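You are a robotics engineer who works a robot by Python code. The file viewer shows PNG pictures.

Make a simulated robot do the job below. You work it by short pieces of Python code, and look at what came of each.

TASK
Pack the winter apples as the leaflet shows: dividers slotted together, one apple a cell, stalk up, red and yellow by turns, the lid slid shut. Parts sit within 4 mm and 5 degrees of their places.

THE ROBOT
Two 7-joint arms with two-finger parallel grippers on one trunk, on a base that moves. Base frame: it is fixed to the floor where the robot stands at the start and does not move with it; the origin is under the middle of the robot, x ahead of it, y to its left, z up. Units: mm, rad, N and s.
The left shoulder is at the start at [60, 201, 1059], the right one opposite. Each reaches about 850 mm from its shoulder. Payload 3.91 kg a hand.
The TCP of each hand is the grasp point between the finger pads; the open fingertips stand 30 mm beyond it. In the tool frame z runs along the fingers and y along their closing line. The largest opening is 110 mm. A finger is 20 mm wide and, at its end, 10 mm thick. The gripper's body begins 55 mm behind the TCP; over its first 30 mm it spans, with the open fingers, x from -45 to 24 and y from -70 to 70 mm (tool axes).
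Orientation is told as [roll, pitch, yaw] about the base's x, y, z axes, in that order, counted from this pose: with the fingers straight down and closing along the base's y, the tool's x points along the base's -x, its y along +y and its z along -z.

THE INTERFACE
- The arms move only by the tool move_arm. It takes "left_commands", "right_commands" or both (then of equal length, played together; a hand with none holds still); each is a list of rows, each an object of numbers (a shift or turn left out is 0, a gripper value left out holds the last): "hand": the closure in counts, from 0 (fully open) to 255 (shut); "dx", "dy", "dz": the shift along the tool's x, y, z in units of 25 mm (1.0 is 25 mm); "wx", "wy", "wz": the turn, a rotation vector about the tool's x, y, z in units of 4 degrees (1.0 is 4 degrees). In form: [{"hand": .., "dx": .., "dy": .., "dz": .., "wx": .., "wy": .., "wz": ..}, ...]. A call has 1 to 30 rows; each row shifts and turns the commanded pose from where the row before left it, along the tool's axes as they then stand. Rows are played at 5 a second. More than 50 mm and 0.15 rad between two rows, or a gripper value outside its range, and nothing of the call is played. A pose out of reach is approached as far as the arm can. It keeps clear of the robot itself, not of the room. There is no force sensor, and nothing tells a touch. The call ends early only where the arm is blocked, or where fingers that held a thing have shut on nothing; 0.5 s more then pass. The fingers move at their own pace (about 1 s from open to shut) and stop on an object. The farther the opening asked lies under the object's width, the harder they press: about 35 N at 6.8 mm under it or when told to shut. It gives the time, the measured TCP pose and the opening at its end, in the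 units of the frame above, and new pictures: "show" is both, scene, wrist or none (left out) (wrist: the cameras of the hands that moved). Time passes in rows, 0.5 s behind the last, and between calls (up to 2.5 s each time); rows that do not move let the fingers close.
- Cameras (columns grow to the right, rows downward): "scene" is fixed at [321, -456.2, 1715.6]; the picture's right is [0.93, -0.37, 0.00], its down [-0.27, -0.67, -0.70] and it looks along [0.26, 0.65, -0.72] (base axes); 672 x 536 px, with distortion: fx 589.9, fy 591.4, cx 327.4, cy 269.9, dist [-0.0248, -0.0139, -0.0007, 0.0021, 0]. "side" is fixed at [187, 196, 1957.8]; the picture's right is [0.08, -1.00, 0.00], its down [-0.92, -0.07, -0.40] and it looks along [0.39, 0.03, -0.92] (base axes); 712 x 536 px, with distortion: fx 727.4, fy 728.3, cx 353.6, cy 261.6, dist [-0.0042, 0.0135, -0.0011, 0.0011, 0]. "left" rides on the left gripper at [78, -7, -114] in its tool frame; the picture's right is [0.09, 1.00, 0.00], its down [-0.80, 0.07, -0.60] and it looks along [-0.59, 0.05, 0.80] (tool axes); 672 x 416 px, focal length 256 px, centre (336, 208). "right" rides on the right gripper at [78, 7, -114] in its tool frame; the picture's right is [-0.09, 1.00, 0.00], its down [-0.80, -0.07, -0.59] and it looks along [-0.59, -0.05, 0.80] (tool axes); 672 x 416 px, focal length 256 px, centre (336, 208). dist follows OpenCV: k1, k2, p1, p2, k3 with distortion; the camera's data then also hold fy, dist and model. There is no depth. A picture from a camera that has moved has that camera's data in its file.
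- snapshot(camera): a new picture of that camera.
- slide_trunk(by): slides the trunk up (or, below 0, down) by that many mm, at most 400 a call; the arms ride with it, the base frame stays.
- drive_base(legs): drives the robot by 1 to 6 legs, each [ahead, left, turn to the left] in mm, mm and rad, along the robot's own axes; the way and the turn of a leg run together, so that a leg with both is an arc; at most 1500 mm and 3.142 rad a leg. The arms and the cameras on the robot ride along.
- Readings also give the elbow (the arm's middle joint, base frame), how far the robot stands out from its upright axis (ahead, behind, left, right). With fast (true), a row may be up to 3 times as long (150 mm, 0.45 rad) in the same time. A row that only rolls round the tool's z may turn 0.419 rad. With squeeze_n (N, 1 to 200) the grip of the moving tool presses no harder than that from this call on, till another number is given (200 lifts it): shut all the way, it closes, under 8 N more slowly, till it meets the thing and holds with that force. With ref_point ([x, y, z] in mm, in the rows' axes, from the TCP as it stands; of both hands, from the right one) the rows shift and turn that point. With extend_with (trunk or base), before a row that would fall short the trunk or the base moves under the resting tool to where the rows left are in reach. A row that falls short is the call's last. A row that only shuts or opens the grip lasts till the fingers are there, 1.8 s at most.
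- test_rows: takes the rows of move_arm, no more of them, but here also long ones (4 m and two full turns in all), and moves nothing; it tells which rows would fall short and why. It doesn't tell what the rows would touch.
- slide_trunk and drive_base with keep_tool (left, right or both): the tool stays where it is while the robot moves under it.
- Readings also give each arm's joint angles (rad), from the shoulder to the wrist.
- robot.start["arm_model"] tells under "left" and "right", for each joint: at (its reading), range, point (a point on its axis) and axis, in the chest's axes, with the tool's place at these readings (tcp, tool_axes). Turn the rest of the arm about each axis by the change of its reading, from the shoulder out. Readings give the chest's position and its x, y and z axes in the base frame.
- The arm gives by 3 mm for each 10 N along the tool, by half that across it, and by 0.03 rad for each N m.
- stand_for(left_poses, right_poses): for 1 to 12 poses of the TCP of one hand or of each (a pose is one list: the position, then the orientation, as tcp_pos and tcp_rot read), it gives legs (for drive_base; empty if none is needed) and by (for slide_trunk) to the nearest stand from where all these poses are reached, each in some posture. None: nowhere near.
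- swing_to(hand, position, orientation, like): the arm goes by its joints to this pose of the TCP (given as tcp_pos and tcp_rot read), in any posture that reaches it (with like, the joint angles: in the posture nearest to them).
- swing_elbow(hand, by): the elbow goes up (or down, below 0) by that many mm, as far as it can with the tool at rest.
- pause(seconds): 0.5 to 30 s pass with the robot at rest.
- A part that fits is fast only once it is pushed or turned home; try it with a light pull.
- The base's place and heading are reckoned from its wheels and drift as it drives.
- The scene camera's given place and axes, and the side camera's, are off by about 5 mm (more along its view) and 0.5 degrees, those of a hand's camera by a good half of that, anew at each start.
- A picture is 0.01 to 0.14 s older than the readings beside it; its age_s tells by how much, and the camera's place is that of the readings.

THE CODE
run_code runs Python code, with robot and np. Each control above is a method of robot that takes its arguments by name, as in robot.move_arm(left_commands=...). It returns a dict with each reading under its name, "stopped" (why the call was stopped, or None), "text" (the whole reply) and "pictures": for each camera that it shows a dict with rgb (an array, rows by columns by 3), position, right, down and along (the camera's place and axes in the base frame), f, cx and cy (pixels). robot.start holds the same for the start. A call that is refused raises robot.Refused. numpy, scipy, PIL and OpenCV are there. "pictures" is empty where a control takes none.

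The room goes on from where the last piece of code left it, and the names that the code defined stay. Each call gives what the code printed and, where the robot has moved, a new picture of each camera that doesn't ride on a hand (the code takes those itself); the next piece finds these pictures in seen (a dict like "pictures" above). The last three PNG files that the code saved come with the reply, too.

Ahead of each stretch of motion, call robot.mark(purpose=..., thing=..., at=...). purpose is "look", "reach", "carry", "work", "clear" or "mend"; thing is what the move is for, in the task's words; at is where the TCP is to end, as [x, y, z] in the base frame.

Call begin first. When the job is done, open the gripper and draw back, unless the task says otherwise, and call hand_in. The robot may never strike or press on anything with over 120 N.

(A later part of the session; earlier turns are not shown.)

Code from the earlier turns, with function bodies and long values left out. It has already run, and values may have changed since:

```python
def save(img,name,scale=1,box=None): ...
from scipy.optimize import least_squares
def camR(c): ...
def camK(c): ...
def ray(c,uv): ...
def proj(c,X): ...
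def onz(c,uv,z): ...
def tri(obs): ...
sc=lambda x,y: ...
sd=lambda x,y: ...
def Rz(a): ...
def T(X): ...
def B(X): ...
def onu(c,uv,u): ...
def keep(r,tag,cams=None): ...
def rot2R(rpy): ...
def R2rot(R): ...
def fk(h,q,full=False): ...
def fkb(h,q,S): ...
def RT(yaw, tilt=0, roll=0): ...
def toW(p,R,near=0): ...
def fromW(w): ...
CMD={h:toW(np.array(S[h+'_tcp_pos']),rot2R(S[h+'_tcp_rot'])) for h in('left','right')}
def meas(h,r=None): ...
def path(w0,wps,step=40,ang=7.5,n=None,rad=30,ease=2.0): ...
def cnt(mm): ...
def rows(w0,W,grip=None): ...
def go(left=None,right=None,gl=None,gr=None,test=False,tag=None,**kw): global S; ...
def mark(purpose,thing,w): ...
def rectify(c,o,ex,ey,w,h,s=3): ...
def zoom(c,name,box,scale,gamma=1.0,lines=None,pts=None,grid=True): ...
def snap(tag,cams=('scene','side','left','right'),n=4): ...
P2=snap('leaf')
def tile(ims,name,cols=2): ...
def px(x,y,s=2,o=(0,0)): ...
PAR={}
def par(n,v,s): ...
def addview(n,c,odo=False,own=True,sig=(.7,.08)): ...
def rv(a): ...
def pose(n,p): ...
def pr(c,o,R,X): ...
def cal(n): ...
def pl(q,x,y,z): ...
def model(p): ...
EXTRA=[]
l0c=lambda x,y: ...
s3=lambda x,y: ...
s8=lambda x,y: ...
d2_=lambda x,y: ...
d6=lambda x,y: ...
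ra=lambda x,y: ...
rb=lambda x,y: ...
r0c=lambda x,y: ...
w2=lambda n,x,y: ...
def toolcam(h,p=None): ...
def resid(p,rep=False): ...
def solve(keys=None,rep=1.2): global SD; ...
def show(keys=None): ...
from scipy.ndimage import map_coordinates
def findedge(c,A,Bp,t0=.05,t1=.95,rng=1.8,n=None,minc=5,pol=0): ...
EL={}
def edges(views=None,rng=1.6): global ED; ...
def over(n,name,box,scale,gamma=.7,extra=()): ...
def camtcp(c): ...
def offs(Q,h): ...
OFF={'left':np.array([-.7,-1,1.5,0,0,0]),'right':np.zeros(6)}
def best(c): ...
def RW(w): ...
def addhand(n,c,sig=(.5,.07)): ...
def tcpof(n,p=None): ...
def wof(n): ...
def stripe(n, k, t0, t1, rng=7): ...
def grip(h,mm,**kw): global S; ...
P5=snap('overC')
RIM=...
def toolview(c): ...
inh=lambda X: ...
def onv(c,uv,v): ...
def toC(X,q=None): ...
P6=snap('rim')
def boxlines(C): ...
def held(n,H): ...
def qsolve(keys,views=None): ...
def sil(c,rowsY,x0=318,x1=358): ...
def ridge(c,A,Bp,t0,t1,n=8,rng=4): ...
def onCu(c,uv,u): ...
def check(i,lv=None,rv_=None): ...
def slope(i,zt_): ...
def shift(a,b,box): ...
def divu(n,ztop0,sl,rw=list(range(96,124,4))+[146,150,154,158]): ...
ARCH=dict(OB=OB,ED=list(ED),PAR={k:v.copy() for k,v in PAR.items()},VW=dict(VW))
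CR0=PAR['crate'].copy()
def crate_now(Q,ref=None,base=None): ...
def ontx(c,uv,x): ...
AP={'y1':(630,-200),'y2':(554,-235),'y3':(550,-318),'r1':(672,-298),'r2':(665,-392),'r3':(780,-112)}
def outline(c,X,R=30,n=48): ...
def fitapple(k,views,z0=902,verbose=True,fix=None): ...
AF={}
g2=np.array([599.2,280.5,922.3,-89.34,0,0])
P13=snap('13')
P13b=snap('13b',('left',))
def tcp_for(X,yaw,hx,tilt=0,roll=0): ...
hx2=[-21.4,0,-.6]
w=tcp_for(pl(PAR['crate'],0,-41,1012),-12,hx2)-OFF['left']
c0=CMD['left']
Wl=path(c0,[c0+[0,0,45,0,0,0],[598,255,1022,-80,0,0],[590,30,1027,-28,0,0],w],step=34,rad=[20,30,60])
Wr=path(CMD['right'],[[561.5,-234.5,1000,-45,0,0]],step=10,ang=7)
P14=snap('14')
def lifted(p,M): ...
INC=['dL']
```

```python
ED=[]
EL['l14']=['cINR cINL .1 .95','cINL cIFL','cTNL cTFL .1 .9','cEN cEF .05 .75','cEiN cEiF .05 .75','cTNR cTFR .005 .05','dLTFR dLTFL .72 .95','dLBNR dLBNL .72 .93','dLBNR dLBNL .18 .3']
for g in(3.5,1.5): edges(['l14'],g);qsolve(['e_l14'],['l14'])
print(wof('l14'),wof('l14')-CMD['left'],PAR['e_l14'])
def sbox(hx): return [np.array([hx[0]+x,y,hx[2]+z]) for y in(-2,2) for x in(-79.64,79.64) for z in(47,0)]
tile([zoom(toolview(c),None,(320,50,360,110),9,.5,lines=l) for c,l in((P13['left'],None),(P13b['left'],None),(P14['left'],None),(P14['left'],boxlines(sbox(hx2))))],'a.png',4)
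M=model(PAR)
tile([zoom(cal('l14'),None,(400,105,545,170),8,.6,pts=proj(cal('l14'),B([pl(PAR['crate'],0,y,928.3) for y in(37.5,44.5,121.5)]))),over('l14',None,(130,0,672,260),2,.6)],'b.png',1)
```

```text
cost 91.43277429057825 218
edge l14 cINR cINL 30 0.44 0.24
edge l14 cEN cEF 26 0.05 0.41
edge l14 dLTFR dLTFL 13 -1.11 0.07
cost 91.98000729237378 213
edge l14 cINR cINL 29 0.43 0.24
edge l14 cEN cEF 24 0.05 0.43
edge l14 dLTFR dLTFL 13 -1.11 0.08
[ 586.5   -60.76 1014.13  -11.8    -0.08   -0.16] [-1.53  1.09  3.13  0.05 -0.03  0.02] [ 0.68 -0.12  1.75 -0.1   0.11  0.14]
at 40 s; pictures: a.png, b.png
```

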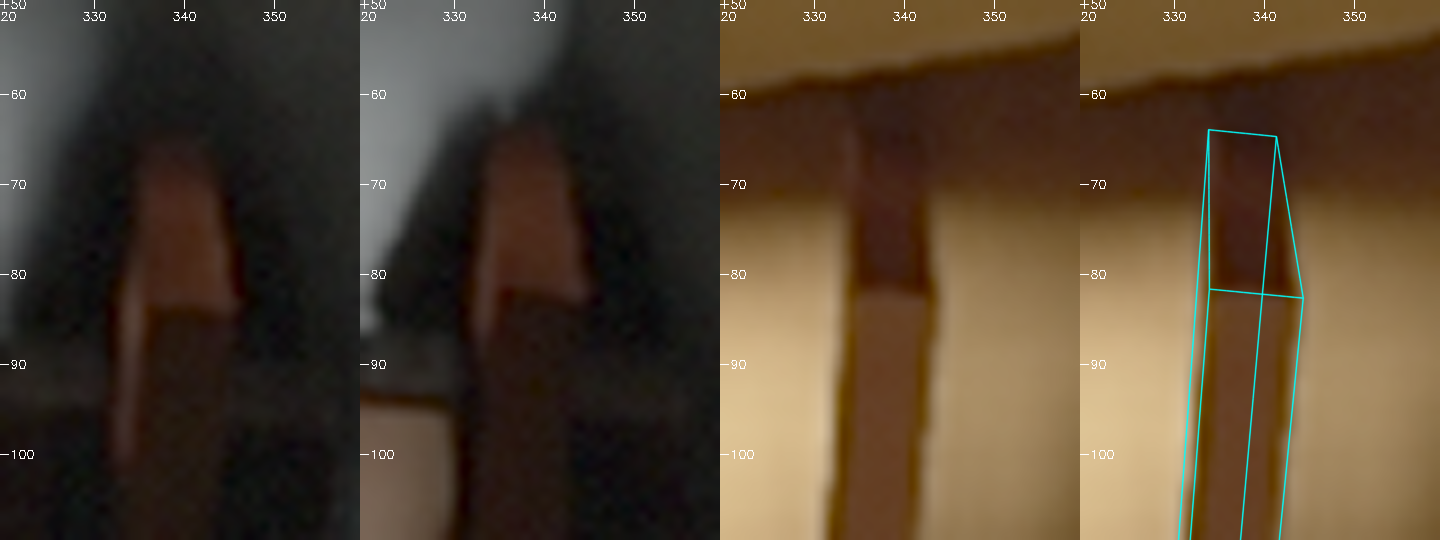

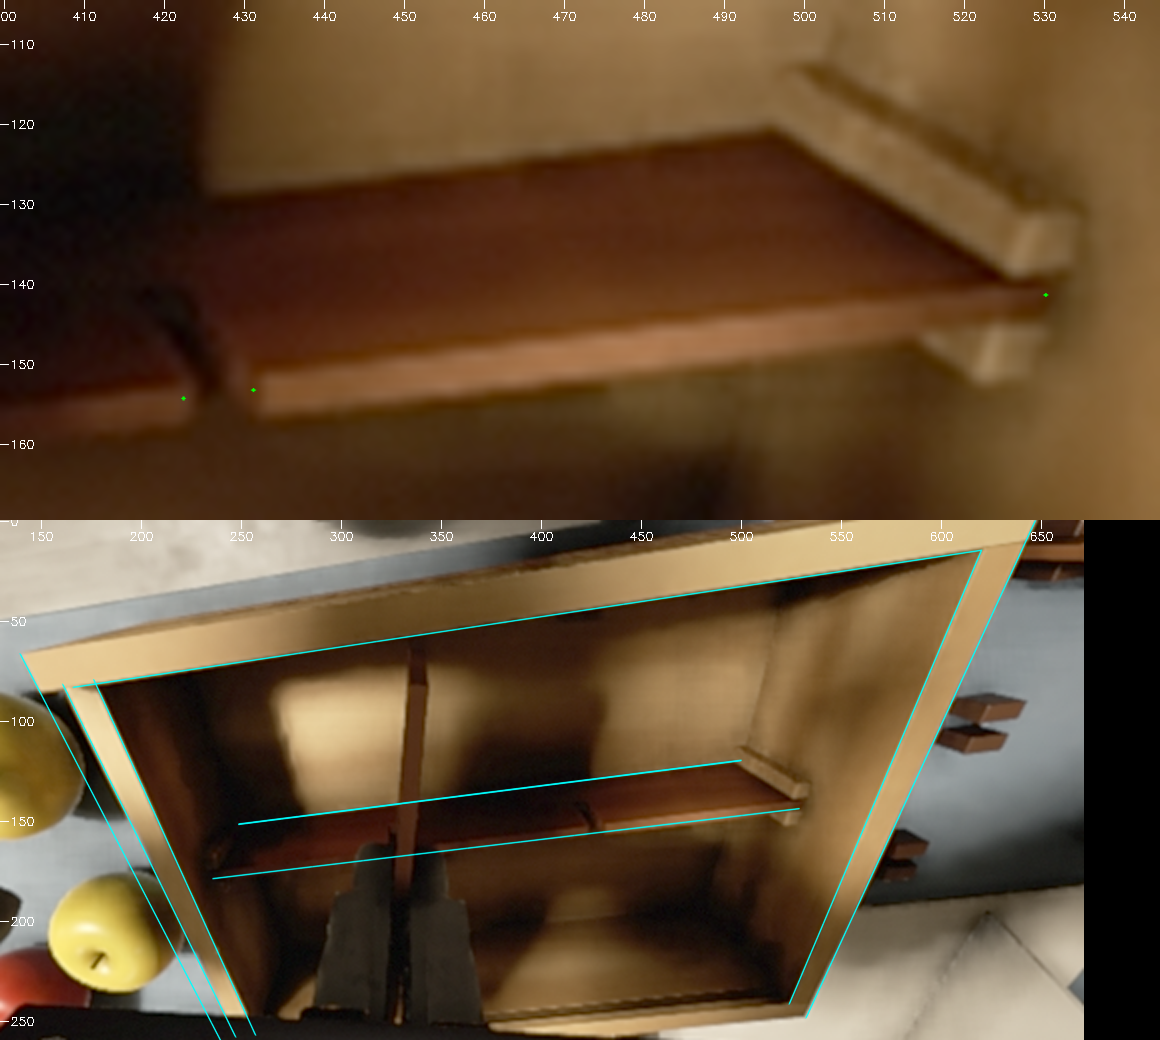

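```python
OFF['left']=np.array([-1.45,1.0,2.6,0,0,.1])
def sw(u,v,ztop,dy,hx): return tcp_for(pl(PAR['crate'],u,v,ztop),PAR['crate'][2]+dy,hx)-OFF['left']
Wl=np.array([sw(.15,-40.8,zb+47,dy,hx2) for zb,dy in((964,-12.5),(956,-12.5),(947,-11.5),(941,-7),(936,-2),(933,0),(932,0))])
go(left=Wl,tag='in2')
P15=snap('15');offs(P15,'left');addhand('l15',P15['left'])
ED=[];EL['l15']=['cINR cINL .1 .8','cINL cIFL .3 .85','cTNL cTFL .4 .85','cEN cEF .05 .6','cEiN cEiF .05 .6','dLBNR dLBNL .72 .93','dLBNR dLBNL .18 .3']
for g in(3.5,1.5): edges(['l15'],g);qsolve(['e_l15'],['l15'])
print(wof('l15'),wof('l15')-CMD['left'],PAR['e_l15'])
print(toC(held('l15',sbox(hx2))).reshape(2,2,2,3).mean(0))
zoom(cal('l15'),'a.png',(100,0,672,260),2.5,.55,lines=boxlines(held('l15',sbox(hx2)))+[(M[e.split()[0]],M[e.split()[1]]) for e in EL['l15']+['dLTNR dLTNL','dLTFR dLTFL']],pts=proj(cal('l15'),B([pl(PAR['crate'],0,y,928.3) for y in(37.5,44.5)])))
zoom(P15['left'],'b.png',(280,30,390,190),7,.45)
```

```text
left 7 rows cmd [587.86 -67.26 975.8    0.7    0.    -0.1 ] meas [586.09 -67.83 978.9    0.54   0.12  -0.23] open 3.3 q [-0.565, 0.623, 0.124, 1.796, -0.414, 0.99, 0.937] elbow [ 429.    142.55 1351.5 ]
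stopped: None | chest [212.0, 30.4, 1059.7] | t 41.4
15 left read [-1.77 -0.57  3.1  -0.16  0.12 -0.13] cam [-1.89 -0.6   2.   -0.18  0.1  -0.19] fk [-3.39 -1.38  3.04 -0.22  0.15 -0.02]
cost 50.232967057028745 174
edge l15 cTNL cTFL 21 0.09 0.5
cost 49.426386158146954 172
edge l15 cTNL cTFL 20 0.07 0.51
[586.34 -67.88 979.17   0.54  -0.    -0.2 ] [-1.52 -0.61  3.37 -0.16 -0.   -0.1 ] [ 0.64 -0.2   1.31  0.02  0.09  0.06]
[[[ 79.69 -42.85 932.76]
  [ 79.7  -42.69 979.76]]

 [[-79.58 -42.41 932.77]
  [-79.58 -42.25 979.77]]]
at 41 s; pictures: scene, side, a.png, b.png
```

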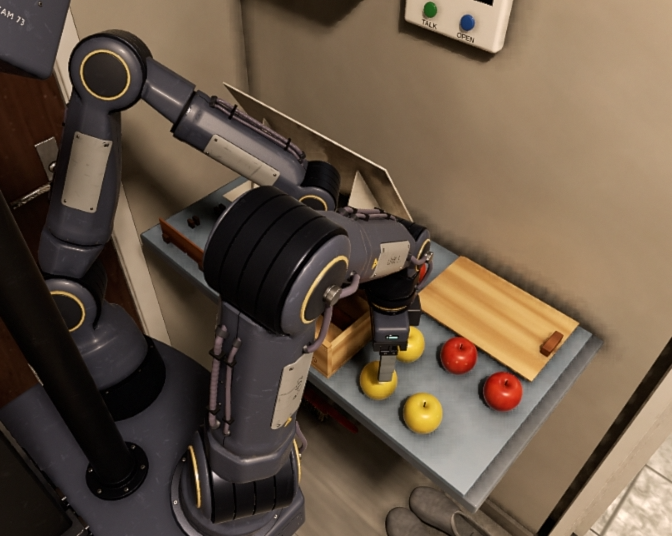

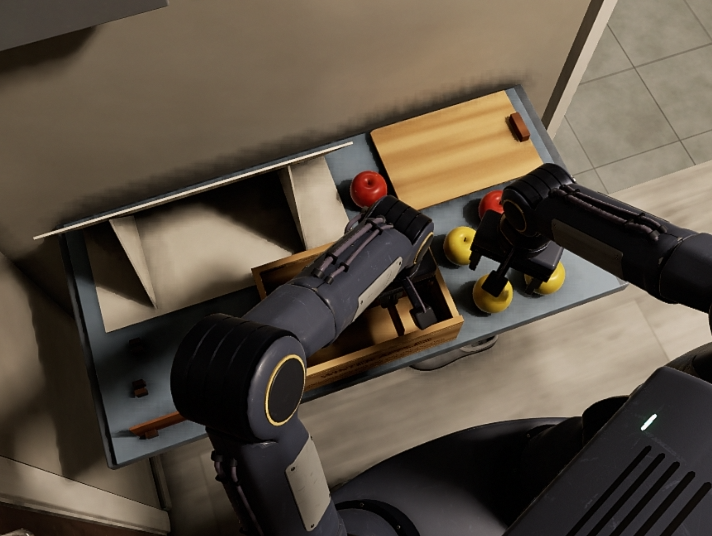

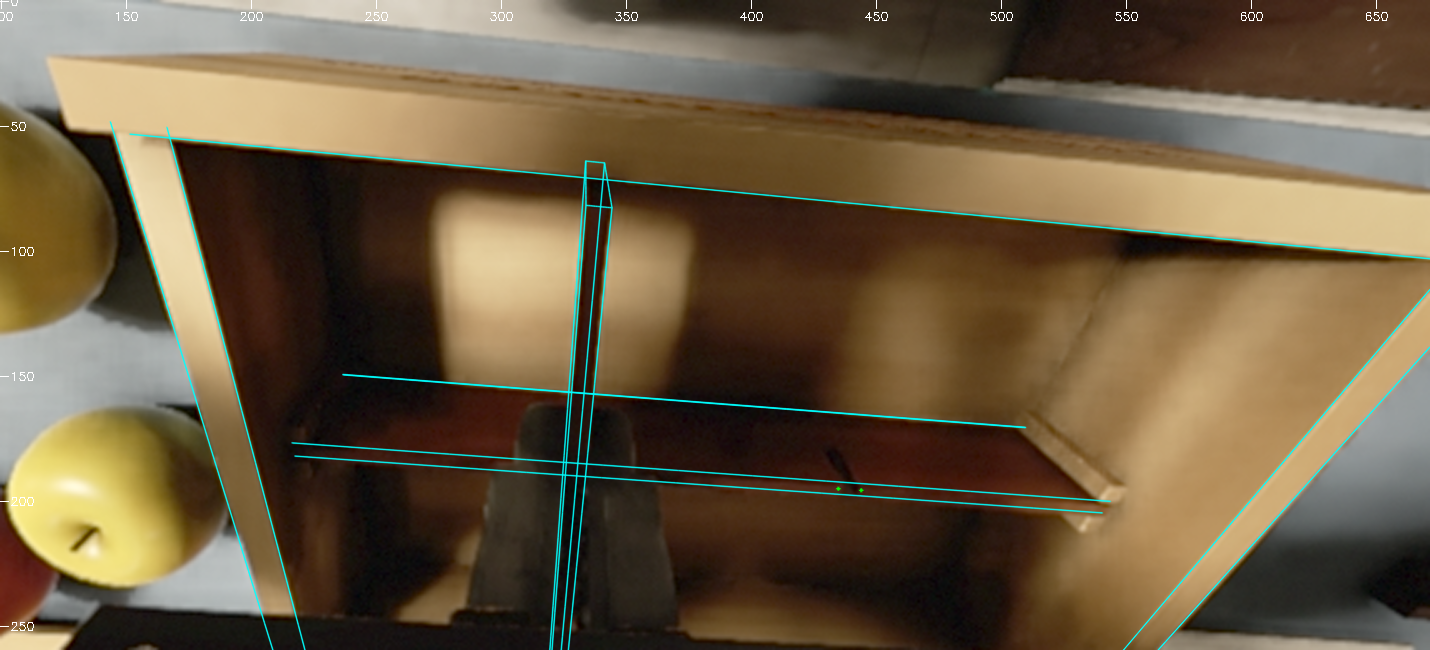

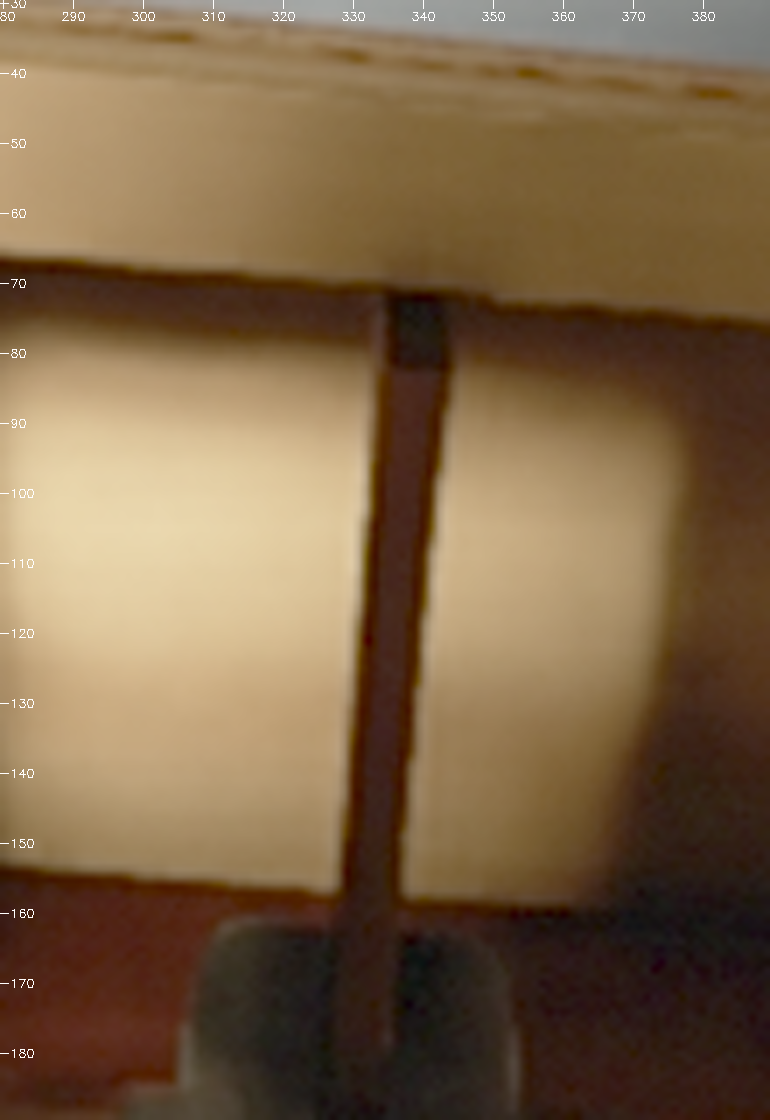

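```python
w=CMD['left']+[.2,1.7,0,.15,0,.15]
Wl=np.array([w+[0,0,-d,0,0,0] for d in(1.5,7,14,21,26,30,33)])
go(left=Wl,tag='mesh2')
def lfit(i,el,H):
    global ED
    Q=snap(str(i));offs(Q,'left');n='l%s'%i;addhand(n,Q['left']);ED=[];EL[n]=el
    for g in(3.5,1.5): edges([n],g);qsolve(['e_'+n],[n] if g<2 else [])
    print(wof(n),'off',wof(n)-CMD['left'],PAR['e_'+n]);print(toC(held(n,H)).reshape(2,2,2,3).mean(0).reshape(4,3))
    return Q
EL2=['cINR cINL .1 .7','cINL cIFL .55 .72','cEN cEF .05 .5','cEiN cEiF .05 .5','dLBNR dLBNL .72 .93','dLBNR dLBNL .18 .26']
P16=lfit(16,EL2,sbox(hx2))
print(shift(P13['side'],P16['side'],(445,305,470,345)))
tile([zoom(c,None,(320,50,360,110),7,.45) for c in(P15['left'],P16['left'])]+[over('l16',None,(60,0,672,260),1.6,.55)],'a.png',3)
```

```text
left 7 rows cmd [588.06 -65.56 942.8    0.85   0.     0.05] meas [585.84 -65.2  944.1    0.48   0.17  -0.34] open 3.3 q [-0.555, 0.677, 0.099, 1.838, -0.443, 0.89, 0.953] elbow [ 441.14  132.96 1347.7 ]
stopped: None | chest [212.0, 31.5, 1059.2] | t 43.1
16 left read [-2.22  0.36  1.3  -0.37  0.17 -0.39] cam [-1.99 -0.08  1.47 -0.32 -0.07 -0.34] fk [-3.35  0.64  2.34 -0.37  0.19 -0.24]
cost 57.0560616977223 93
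cost 44.872841175447775 129
edge l16 cINL cIFL 4 -0.16 0.45
[586.4  -65.42 945.8    0.43   0.06  -0.31] off [-1.66  0.14  3.   -0.43  0.06 -0.36] [ 0.5  -0.36  1.85 -0.04  0.01 -0.04]
[[ 79.83 -40.69 899.5 ]
 [ 79.79 -40.44 946.5 ]
 [-79.44 -39.93 899.35]
 [-79.49 -39.67 946.34]]
[-0.11  0.07]
at 43 s; pictures: scene, side
```

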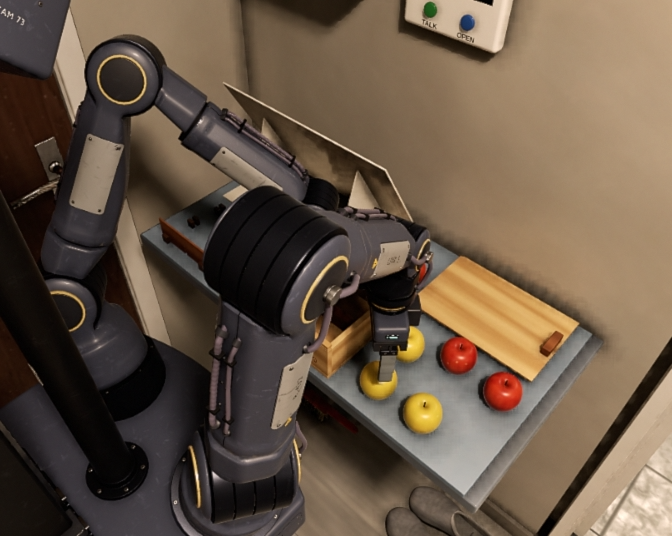

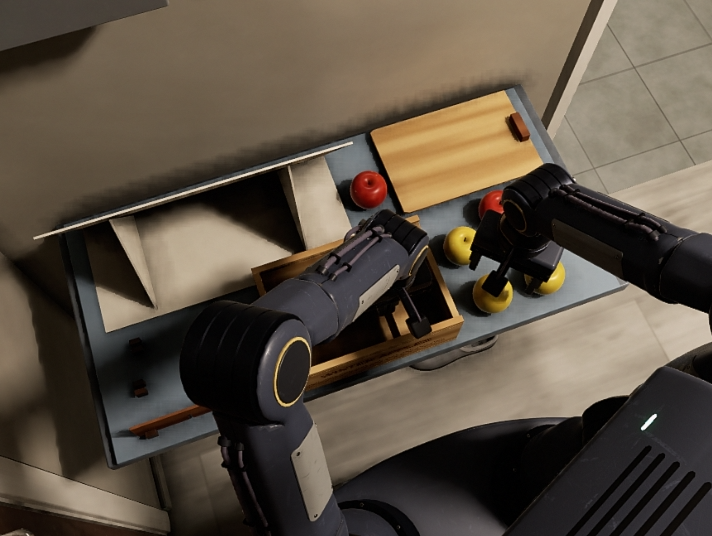

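```python
w=CMD['left']+[0,-.3,0,.15,0,.1]
Wl=np.array([w+[0,0,-d,0,0,0] for d in(3,9,15,19,21)])
go(left=Wl,tag='home2')
EL3=['cINR cINL .1 .6','cEN cEF .05 .45','cEiN cEiF .05 .45','dLBNR dLBNL .72 .93','dLBNR dLBNL .18 .26']
P17=lfit(17,EL3,sbox(hx2))
print(shift(P13['side'],P17['side'],(445,305,470,345)))
over('l17','a.png',(0,0,672,260),2,.5,['dLTNR dLTNL'])
```

```text
left 5 rows cmd [588.06 -65.86 921.8    1.     0.     0.15] meas [586.87 -67.3  928.7    0.88  -0.01   0.69] open 3.3 q [-0.545, 0.723, 0.108, 1.834, -0.48, 0.869, 0.995] elbow [ 452.51  125.79 1337.5 ]
stopped: None | chest [210.8, 29.7, 1058.4] | t 44.3
17 left read [-1.19 -1.44  6.9  -0.12 -0.01  0.54] cam [-2.62 -0.56  5.63 -0.05 -0.14  0.6 ] fk [-3.8  -2.6   6.54 -0.04  0.08  0.5 ]
cost 72.4676239418851 91
cost 74.08471288299151 117
[585.26 -65.56 930.96   1.03   0.26   0.73] off [-2.81  0.3   9.16  0.03  0.26  0.58] [-1.22  1.25  2.9   0.04 -0.32  0.13]
[[ 78.86 -38.91 885.06]
 [ 78.64 -39.51 932.05]
 [-80.41 -39.83 884.29]
 [-80.64 -40.43 931.28]]
[-0.12  0.08]
at 44 s; pictures: scene, side, a.png
```

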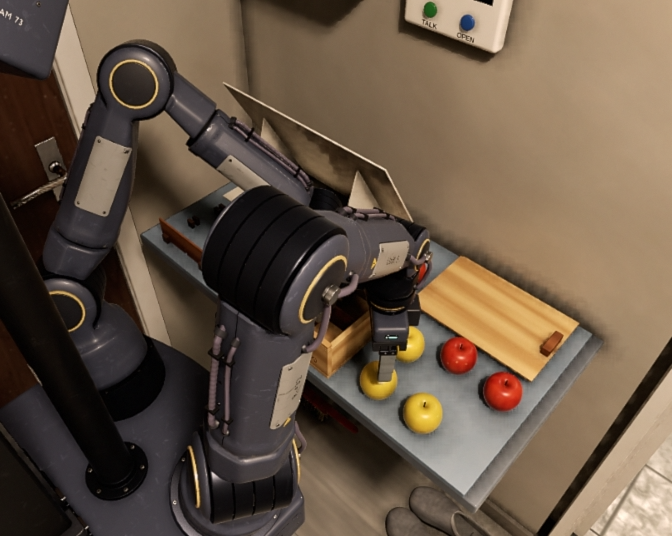

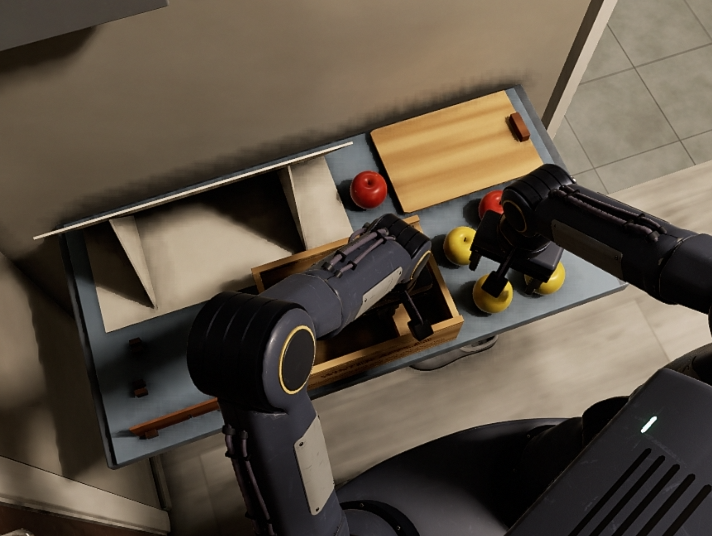

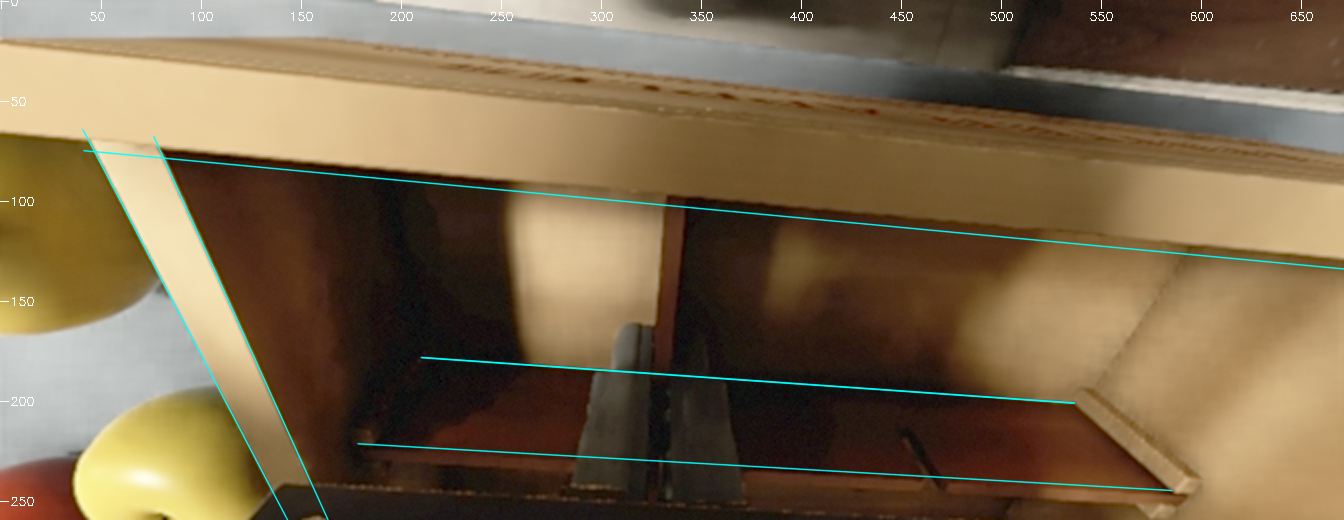

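```python
mark('clear','the first short divider',meas('left'))
S=robot.move_arm(left_commands=rows(CMD['left'],[CMD['left']+[0,0,3,0,0,0]],{0:26})+[{'hand':cnt(26)}]);CMD['left']=CMD['left']+[0,0,3,0,0,0];print(meas('left'),S['left_opening'])
OFF['left']=np.array([-1.4,0,.6,-.17,.04,.14])
g1=np.array([534.65,279.2,920.5,-89.35,0,0]);w=g1-OFF['left'];c0=CMD['left']
Wl=path(c0,[c0+[0,0,50,0,0,0],[582,-35,1022,-10,0,0],[540,w[1]-70,1018,-76,0,0],w+[0,0,50,0,0,0],w],step=36,ang=8,rad=[15,30,50,25])
print(Wl)
mark('reach','the second short divider',g1)
go(left=Wl,tag='at1')
P18=snap('18');offs(P18,'left');addhand('l18',P18['left'])
ED=stripe('l18','d1',.42,.66,4)
qsolve(['e_l18'],['l18']);print(wof('l18'))
over('l18','a.png',(0,0,672,300),2.2,.55,['d1TNR d1TNL','d1TFR d1TFL','d1TNL d1TFL'])
zoom(P18['side'],'b.png',(240,200,480,400),5,.7)
```

```text
[587.15 -66.44 925.1    1.    -0.06   0.11] 26.4
[[ 588.06  -65.86  933.53    1.      0.      0.15]
 [ 588.06  -65.86  959.73    1.      0.      0.15]
 [ 585.85  -54.59  992.04   -3.02    0.      0.1 ]
 [ 581.6   -32.08 1015.6   -10.43    0.      0.02]
 [ 576.78   -4.67 1021.5   -18.2     0.      0.  ]
 [ 571.84   24.05 1021.03  -25.96    0.      0.  ]
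 [ 566.9    52.77 1020.56  -33.72    0.      0.  ]
 [ 561.96   81.49 1020.09  -41.48    0.      0.  ]
 [ 557.02  110.22 1019.62  -49.25    0.      0.  ]
 [ 552.08  138.94 1019.15  -57.01    0.      0.  ]
 [ 547.16  167.74 1018.51  -64.77   -0.     -0.  ]
 [ 542.59  198.22 1014.11  -72.54   -0.     -0.01]
 [ 539.01  230.43 1002.21  -79.85   -0.01   -0.05]
 [ 537.15  259.68  983.25  -85.51   -0.03   -0.1 ]
 [ 536.1   278.28  954.77  -89.01   -0.04   -0.14]
 [ 536.05  279.2   928.63  -89.18   -0.04   -0.14]
 [ 536.05  279.2   919.9   -89.18   -0.04   -0.14]]
left 17 rows cmd [536.05 279.2  919.9  -89.18  -0.04  -0.14] meas [537.86 278.88 923.   -89.36   0.    -0.17] open 26.4 q [0.297, 0.22, -0.045, 2.136, -0.49, 0.724, -1.559] elbow [ 330.09  278.49 1360.  ]
stopped: None | chest [211.2, 32.3, 1057.9] | t 50.2
18 left read [ 1.81 -0.32  3.1  -0.18  0.04 -0.03] cam [ 1.16  1.12  1.2  -0.17  0.1   0.14] fk [ 0.46  0.17  2.68 -0.13  0.22  0.07]
l18 d1 N 10 0.19 0.7
l18 d1 F 10 -0.41 0.13
cost 42.39512240918106 62
edge l18 d1TNR d1TNL 10 -0.37 0.69
[537.65 279.85 921.97 -89.31   0.05  -0.09]
at 50 s; pictures: scene, side, a.png, b.png
```

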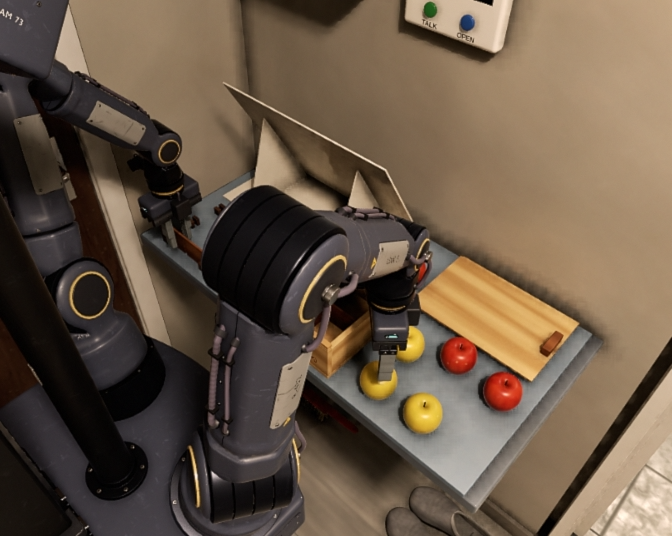

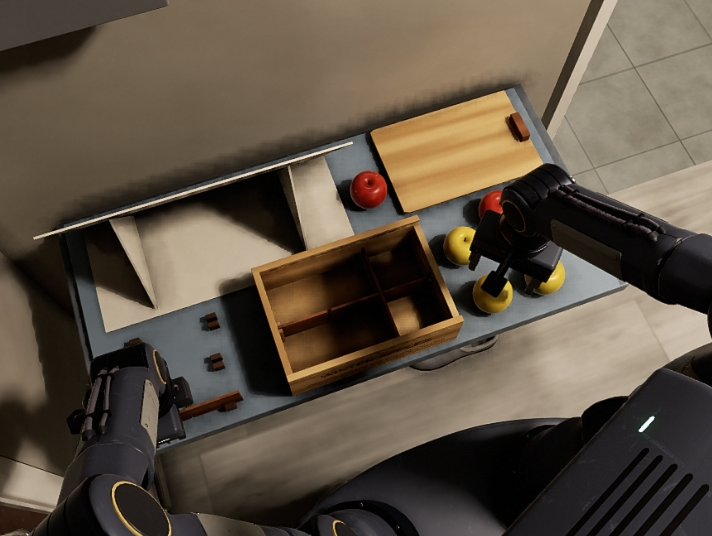

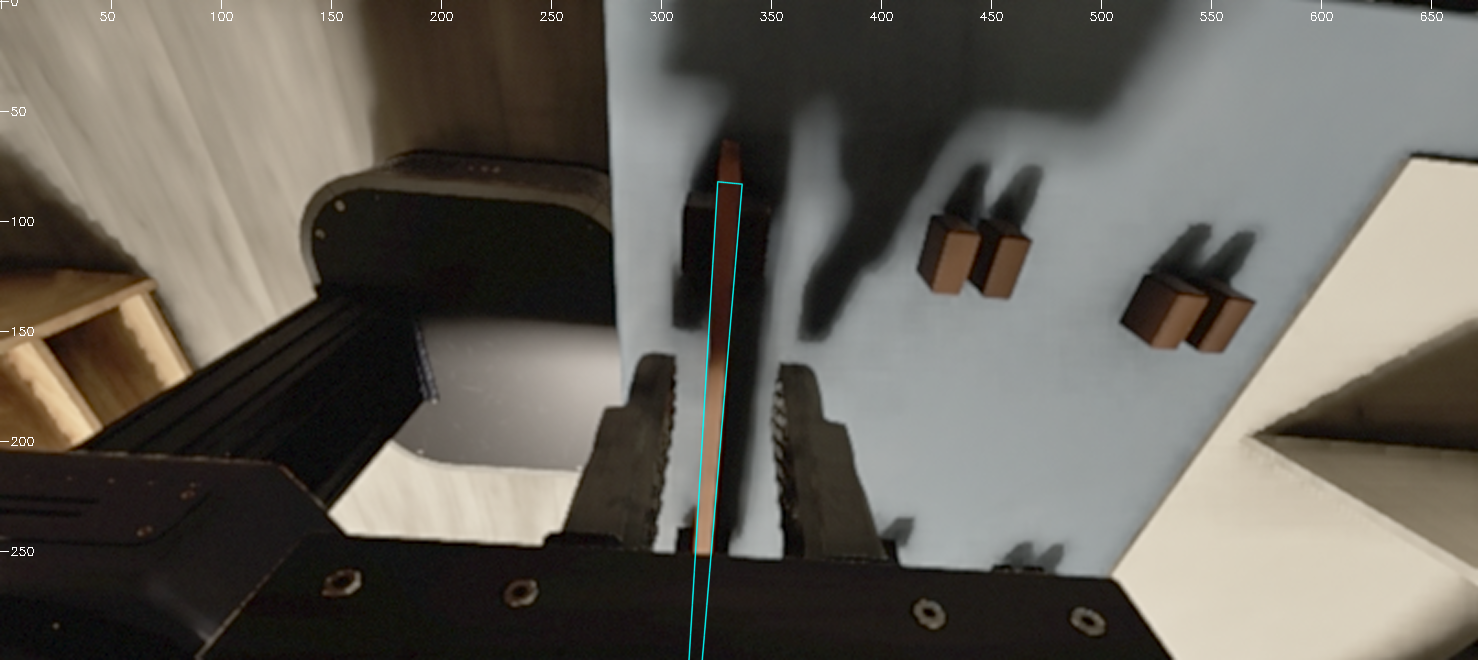

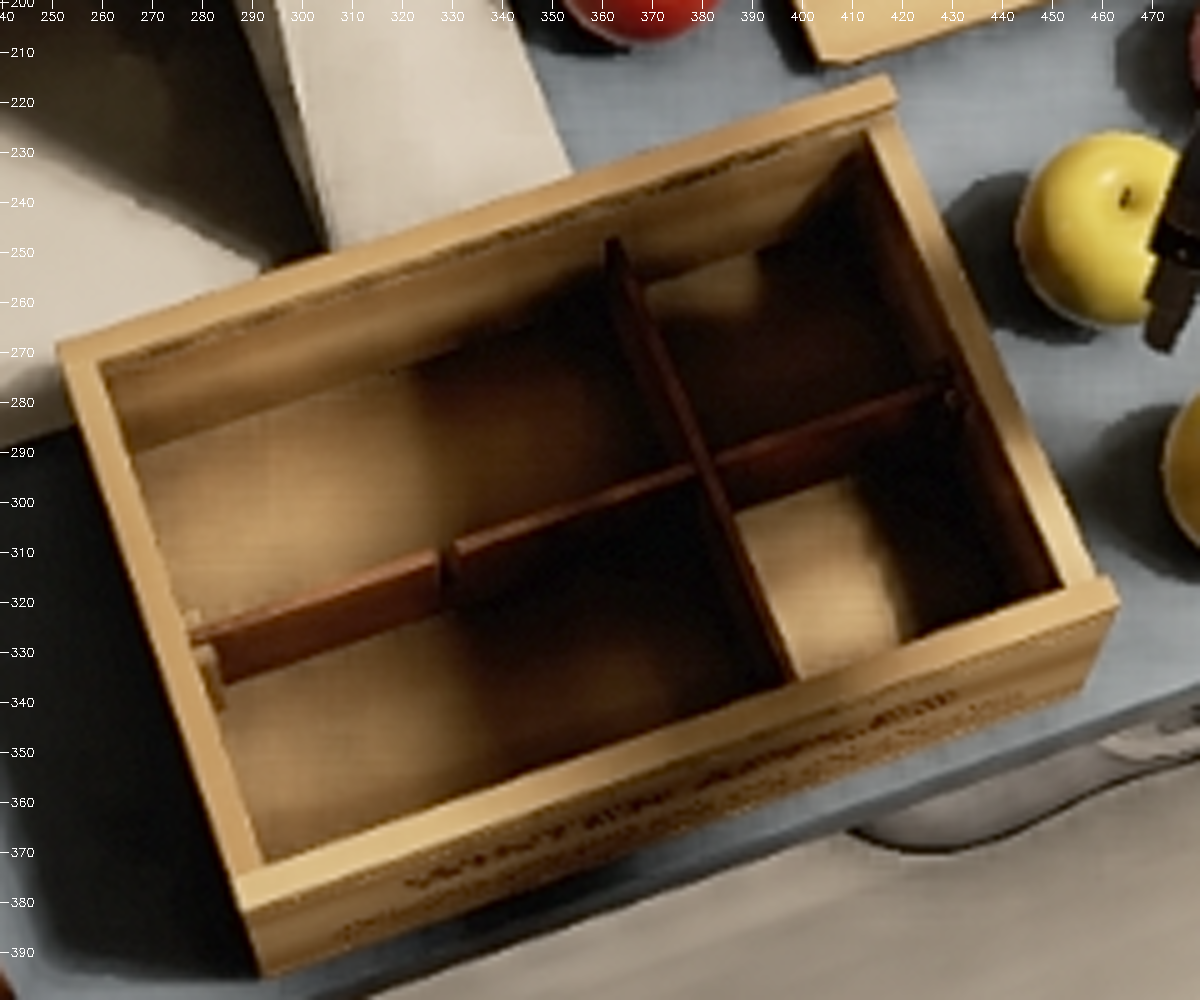

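```python
w=CMD['left']+[-3,0,0,0,0,0]
S=robot.move_arm(left_commands=rows(CMD['left'],[w])+[{'hand':255}]);CMD['left']=w;print(meas('left'),S['left_opening'])
P18b=snap('18b',('left',))
PAR['crate']=crate_now(P18);PAR['dL']=PAR['crate'].copy()
OFF['left']=np.array([1.2,1.0,2.5,-.1,.05,.1])
hx1=[-22.0,0,1.4]
w=sw(.1,41.2,1012,-12.5,hx1);c0=CMD['left']
Wl=path(c0,[c0+[0,0,45,0,0,0],[540,258,1022,-78,0,0],[580,75,1027,-27,0,0],w],step=34,ang=8,rad=[20,30,40])
print(Wl)
mark('carry','the second short divider',tcp_for(pl(PAR['crate'],0,41,928.5),0.7,hx1))
go(left=Wl,tag='hov1')
P19=lfit(19,['cINR cINL .1 .95','cINL cIFL .05 .9','cTNL cTFL .1 .85','cEN cEF .05 .75','cEiN cEiF .05 .75','dLBNR dLBNL .76 .93'],sbox(hx1))
tile([zoom(toolview(c),None,(320,50,360,110),8,.5,lines=l) for c,l in((P18['left'],None),(P18b['left'],None),(P19['left'],None),(P19['left'],boxlines(sbox(hx1))))],'b.png',4)
over('l19','a.png',(0,0,672,260),2,.5,['dLTNR dLTNL'])
```

```text
[533.19 278.24 922.2  -89.36   0.    -0.17] 3.5
crate shift [-0.34  0.69 -0.01] res [ 0.14 -0.   -0.22  0.07  0.12  0.04]
[[ 533.05  279.2   927.87  -89.18   -0.04   -0.14]
 [ 533.12  278.99  951.76  -89.07   -0.04   -0.14]
 [ 535.23  272.55  982.78  -85.67   -0.03   -0.1 ]
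 [ 539.42  258.52 1010.57  -79.21   -0.01   -0.03]
 [ 544.95  235.29 1022.19  -71.71   -0.     -0.  ]
 [ 550.81  208.53 1023.35  -64.21    0.      0.  ]
 [ 556.69  181.62 1024.09  -56.72    0.      0.  ]
 [ 562.58  154.72 1024.82  -49.22    0.      0.  ]
 [ 568.46  127.81 1025.56  -41.72    0.      0.  ]
 [ 574.22  100.9  1026.02  -34.22   -0.     -0.  ]
 [ 578.98   73.89 1024.26  -26.72   -0.01   -0.02]
 [ 582.08   46.72 1018.8   -19.22   -0.03   -0.05]
 [ 583.58   26.27 1012.88  -13.6    -0.04   -0.09]
 [ 584.08   19.45 1010.9   -11.73   -0.05   -0.1 ]]
left 14 rows cmd [ 584.08   19.45 1010.9   -11.73   -0.05   -0.1 ] meas [ 582.71   22.09 1011.2   -12.13    0.28   -0.06] open 3.3 q [-0.346, 0.4, 0.195, 1.904, -0.435, 1.066, 0.557] elbow [ 384.72  213.52 1368.4 ]
stopped: None | chest [211.6, 31.9, 1057.9] | t 55.0
19 left read [-1.37  2.64  0.3  -0.4   0.33  0.04] cam [-0.47  2.29 -0.99 -0.35  0.19  0.01] fk [-1.68  2.48  0.74 -0.29  0.43  0.06]
cost 173.889968162527 144
no edge l19 ['cEiN', 'cEiF', '.05', '.75']
cost 49.56137258608545 136
edge l19 cEN cEF 6 0.3 0.94
[ 583.75   21.92 1011.07  -12.05    0.27   -0.1 ] off [-0.34  2.47  0.17 -0.33  0.32  0.  ] [ 0.39 -0.33  0.63 -0.04 -0.04  0.05]
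[[  76.47   24.98  963.18]
 [  76.25   25.06 1010.18]
 [ -78.89   60.06  962.38]
 [ -79.12   60.15 1009.38]]
at 55 s; pictures: scene, side, b.png, a.png
```

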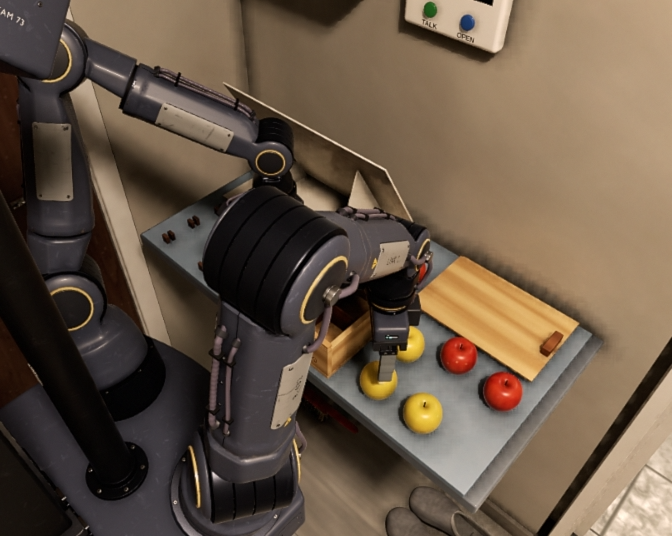

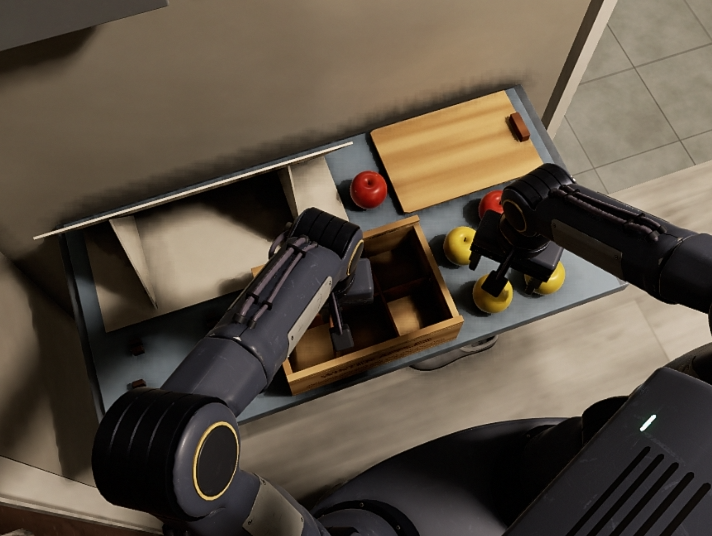

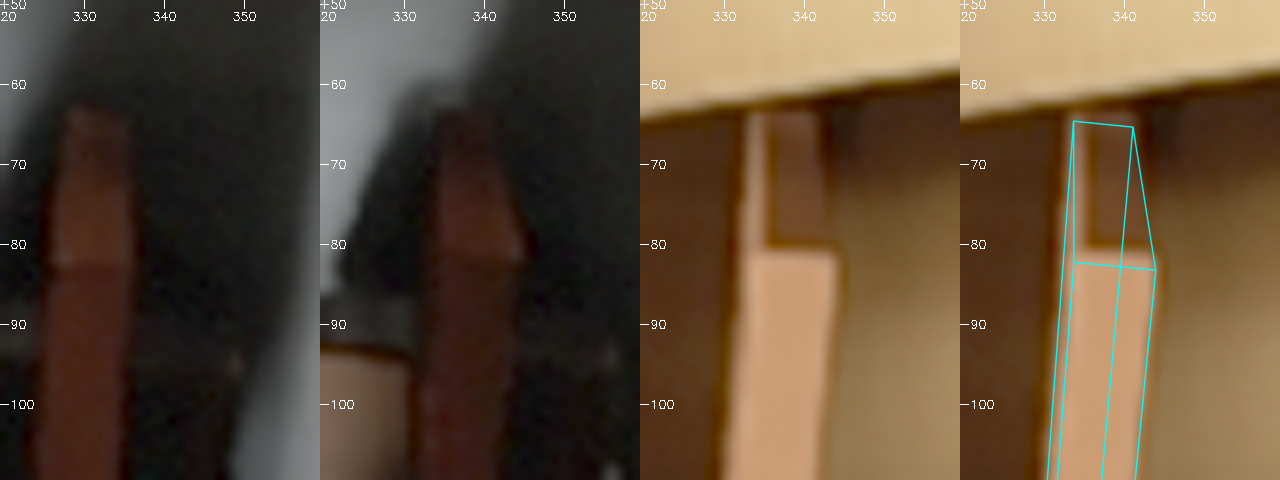

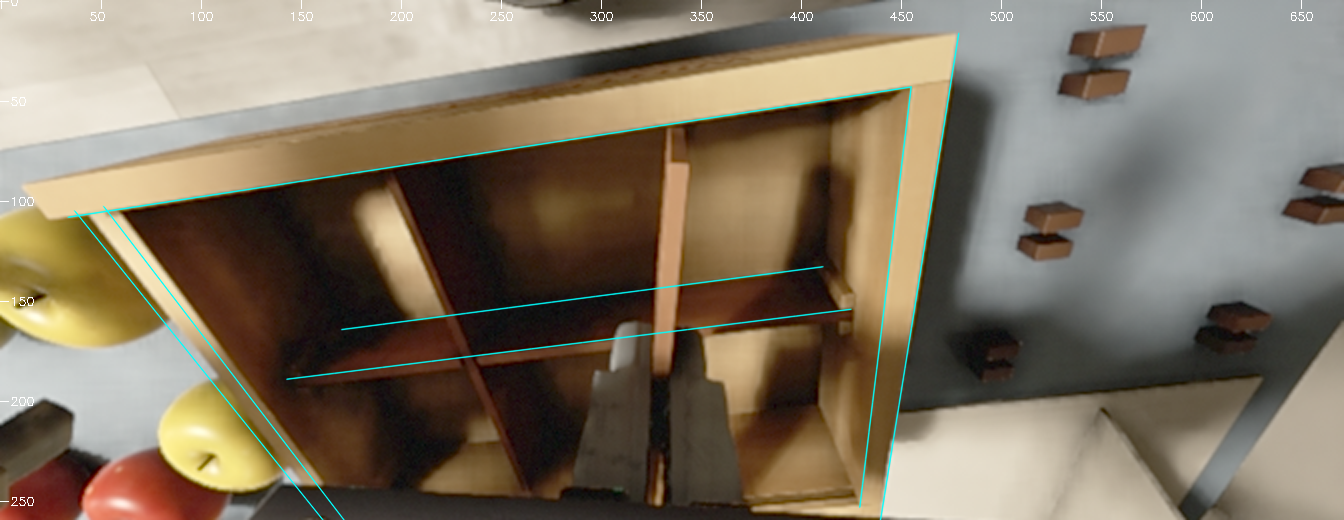

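```python
EXTRA.clear()
CRD={'x':np.array([-.38,.75,.02]),'y':np.array([-.45,.93,.02])}
def crate_pts(p,q,M,pre):
    z=p['zt'][0];W,L,H,t,te,h,fl=p['cd'];d=p['dd']
    for a,su in(('N',-1),('F',1)):
        for b,sv in(('R',-1),('L',1)):
            M[pre+'cT'+a+b]=pl(q,su*W,sv*L,z+H);M[pre+'cB'+a+b]=pl(q,su*W,sv*L,z)
            M[pre+'cI'+a+b]=pl(q,su*(W-t),sv*(L-te),z+H);M[pre+'cG'+a+b]=pl(q,su*(W-t),sv*(L-te),z+fl)
            M[pre+'dLT'+a+b]=pl(q,su*d[3]+p['du'][0],sv*d[0],z+fl+d[2]);M[pre+'dLB'+a+b]=pl(q,su*d[3]+p['du'][1],sv*d[0],z+fl)
        M[pre+'cE'+a]=pl(q,su*(W-t),-L,z+h);M[pre+'cEi'+a]=pl(q,su*(W-t),-L+te,z+h)
def epochs(p,M):
    for pre,dq in CRD.items(): crate_pts(p,p['crate']+dq,M,pre)
par('du',[.3,.3],.5);EXTRA.append(epochs)
CRN=PAR['crate'].copy();PAR['crate']=CR0.copy();PAR['dL']=ARCH['PAR']['dL'].copy()
OB=ARCH['OB'];ED=list(ARCH['ED'])
def pre(el,s): return [' '.join([s+x for x in e.split()[:2]]+e.split()[2:]) for e in el]
EL['l14']=pre(EL['l14']+['cTFR cTFL .72 .95'],'x');EL['l15']=pre(EL['l15']+['cTNR cTFR .005 .05'],'x');EL['l16']=pre(EL2,'y');EL['l19']=pre(EL['l19']+['cTNR cTFR .005 .05','dLTFR dLTFL .8 .93'],'y')
EL['r14']=pre(['cEiN cEiF .1 .9','cTFR cTFL .05 .35','cIFR cIFL .03 .33','cBNR cBFR .05 .8'],'x')+['lidNL lidFL .15 .85','lidNR lidNL .65 .93']
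def poledge(n,a,b,t0,t1,inside,rng=5):
    M=model(PAR);c=cal(n);A,Bp=M[a],M[b];r_,nn=findedge(c,A,Bp,t0,t1,rng=rng);m=A+(t0+t1)/2*(Bp-A)
    pol=np.sign((proj(c,B(m+inside))[0]-proj(c,B(m))[0])@nn);r_,nn=findedge(c,A,Bp,t0,t1,rng=rng,pol=pol)
    print(n,a,len(r_),r_[:,4].mean().round(2),r_[:,4].std().round(2));return (n,a,b,r_[:,0],r_[:,1:3],nn,np.sqrt(min(1,3/len(r_)))/.2)
edges(['l14','l15','l16','l19','r14'],2)
ED=[e for e in ED if not(e[0]=='l19' and e[1] in('ycEN','ycEiN','ycTNR'))]+[poledge('l19','ycEN','ycEF',.05,.6,[0,3,0]),poledge('l19','ycEiN','ycEiF',.05,.75,[0,-3,0])]
def used():
    vs={e[0] for e in ED}|{o[0] for v in OB.values() for o in v}
    return [k for k in PAR if k[:2]!='e_' or k[2:] in vs]
import time;t0=time.time();solve(used(),rep=2.5);print(time.time()-t0)
edges(['l14','l15','l16','l19','r14'],2);solve(used(),rep=2.5);show([k for k in used() if k[:2] not in('f_','t_')])
```

```text
no edge l19 ['ycEiN', 'ycEiF', '.05', '.75']
no edge l19 ['ycTNR', 'ycTFR', '.005', '.05']
l19 ycEN 18 -3.24 0.66
l19 ycEiN 30 -3.33 0.44
cost 565.65273467239 3193
left tool 1.2 0.33
right tool 0.77 0.23
edge l0 cTFL cTFR 3 0.79 0.09
edge l0 cIFL cIFR 4 -0.73 0.66
edge r0 cBNL cBNR 21 -0.1 0.51
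edge r2 cIFR cIFL 27 0.75 0.48
edge sd0 cBNR cBNL 16 -0.42 0.49
edge r6 lidNR lidNL 4 0.26 0.47
edge r9 cEN cEF 26 0.18 0.44
edge l15 xcTNL xcTFL 20 0.21 0.42
edge l16 ycINL ycIFL 4 -0.08 0.45
edge r14 xcBNR xcBFR 29 0.6 1.67
edge l19 ycEN ycEF 18 -0.22 0.59
7.043914556503296
cost 483.23861173665034 3198
left tool 1.15 0.31
right tool 0.67 0.24
edge l0 cTFL cTFR 3 0.79 0.09
edge l0 cIFL cIFR 4 -0.73 0.66
edge r0 cBNL cBNR 21 -0.07 0.52
edge r2 cIFR cIFL 27 0.73 0.49
edge sd0 cBNR cBNL 16 -0.42 0.49
edge r6 lidNR lidNL 4 0.27 0.48
edge r9 cEN cEF 26 0.2 0.45
edge l15 xcTNL xcTFL 21 0.21 0.42
edge l16 ycINL ycIFL 4 -0.05 0.43
m_left [ 3.32 -3.51  5.27 -0.11  0.34  0.21] +- [0.11 0.41 0.58 0.03 0.04 0.04]
m_right [-0.81  0.92  5.02  0.03  0.11 -0.02] +- [0.17 0.42 0.58 0.06 0.06 0.04]
m_scene [ 5.76  2.67  8.18  0.28  0.06 -0.11] +- [1.77 1.89 1.55 0.1  0.1  0.05]
m_side [-3.57 -3.13  7.04 -0.2   0.11 -0.35] +- [1.65 1.37 1.28 0.07 0.09 0.05]
odo [ 3.62 -4.54  0.5 ] +- [0.67 1.01 0.08]
armR [-0.31  1.48 -0.87] +- [0.37 0.36 0.36]
pad [ 9.55 29.17] +- [0.09 0.67]
scr [ 23.58  24.69  45.1  -63.56] +- [1.02 0.47 0.85 1.1 ]
e_l0 [ 0.22 -0.19  0.06  0.06  0.09 -0.11] +- [0.59 0.61 0.46 0.07 0.06 0.07]
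e_r0 [-0.11  0.05 -0.09 -0.08  0.01  0.16] +- [0.59 0.61 0.53 0.06 0.06 0.07]
e_l1 [-0.34 -0.39  0.54  0.09  0.02 -0.1 ] +- [0.37 0.46 0.37 0.05 0.05 0.03]
e_r2 [-0.33 -0.32  0.12 -0.05  0.15 -0.  ] +- [0.37 0.31 0.35 0.05 0.05 0.03]
e_l2 [ 0.07 -0.59 -0.6   0.05 -0.07 -0.01] +- [0.42 0.39 0.4  0.05 0.06 0.05]
e_l3 [ 0.17  0.28 -0.81  0.05 -0.03  0.09] +- [0.32 0.4  0.3  0.06 0.06 0.05]
zt [872.52] +- [0.79]
crate [607.25 -25.78   0.68] +- [0.18 0.22 0.05]
cd [ 90.42 132.63  85.8    9.77  10.12  74.15   7.3 ] +- [0.11 0.17 0.28 0.03 0.03 0.28 0.32]
dL [664.39 248.75   0.59] +- [0.26 0.44 0.07]
d2 [599.4  258.64   0.71] +- [0.25 0.48 0.08]
d1 [534.68 257.82   0.58] +- [0.27 0.46 0.09]
dd [121.85  79.81  47.13   2.16  41.04   3.5 ] +- [ 0.69  0.26  0.23  0.03  0.31 10.  ]
lid [ 823.7  -282.79    0.59   15.46] +- [0.46 0.48 0.06 0.42]
ld [ 84.73 127.32   5.  ] +- [0.12 0.21 1.  ]
e_l4 [ 0.34  0.18 -1.16  0.05 -0.02  0.04] +- [0.27 0.45 0.28 0.06 0.06 0.06]
e_l5 [-0.47  0.37 -0.37 -0.04  0.03  0.01] +- [0.27 0.28 0.19 0.06 0.06 0.05]
e_r5 [-0.27  0.2  -0.26 -0.05  0.01 -0.06] +- [0.38 0.25 0.43 0.05 0.06 0.04]
e_l6 [-0.16 -0.01  0.2  -0.1   0.01 -0.04] +- [0.26 0.5  0.17 0.06 0.06 0.05]
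e_r6 [-0.11  0.48 -0.11 -0.08 -0.03 -0.  ] +- [0.38 0.25 0.43 0.05 0.06 0.04]
e_l7 [-0.12 -0.    0.53 -0.07  0.01  0.  ] +- [0.25 0.5  0.17 0.05 0.06 0.04]
e_r7 [-0.15  0.59 -0.07 -0.04 -0.01 -0.01] +- [0.38 0.25 0.43 0.05 0.06 0.04]
e_l8 [-0.07 -0.01  0.02 -0.07  0.04 -0.01] +- [0.25 0.5  0.17 0.05 0.06 0.04]
e_r8 [-0.01  0.09 -0.01 -0.05 -0.01 -0.02] +- [0.38 0.25 0.43 0.05 0.06 0.04]
e_l9 [ 0.9   0.   -0.84  0.07 -0.03  0.01] +- [0.25 0.5  0.17 0.05 0.06 0.05]
e_r9 [ 0.46 -0.86  0.36  0.13  0.02  0.1 ] +- [0.38 0.25 0.43 0.05 0.06 0.04]
e_l14 [-0.01 -0.09  0.55 -0.03  0.02  0.06] +- [0.22 0.31 0.19 0.05 0.04 0.04]
e_r14 [ 0.29  0.55 -0.42  0.1  -0.03 -0.07] +- [0.42 0.25 0.38 0.05 0.06 0.04]
e_l15 [ 0.08  0.1   0.24 -0.02  0.04  0.04] +- [0.21 0.3  0.2  0.06 0.04 0.04]
e_l16 [-0.09 -0.07  0.72 -0.04 -0.07 -0.06] +- [0.21 0.3  0.21 0.05 0.05 0.04]
e_l19 [-0.49 -0.62  1.69 -0.09 -0.02  0.03] +- [0.22 0.29 0.21 0.05 0.05 0.04]
du [0.98 0.4 ] +- [0.18 0.13]
at 55 s; pictures: none, as the robot has not moved
```

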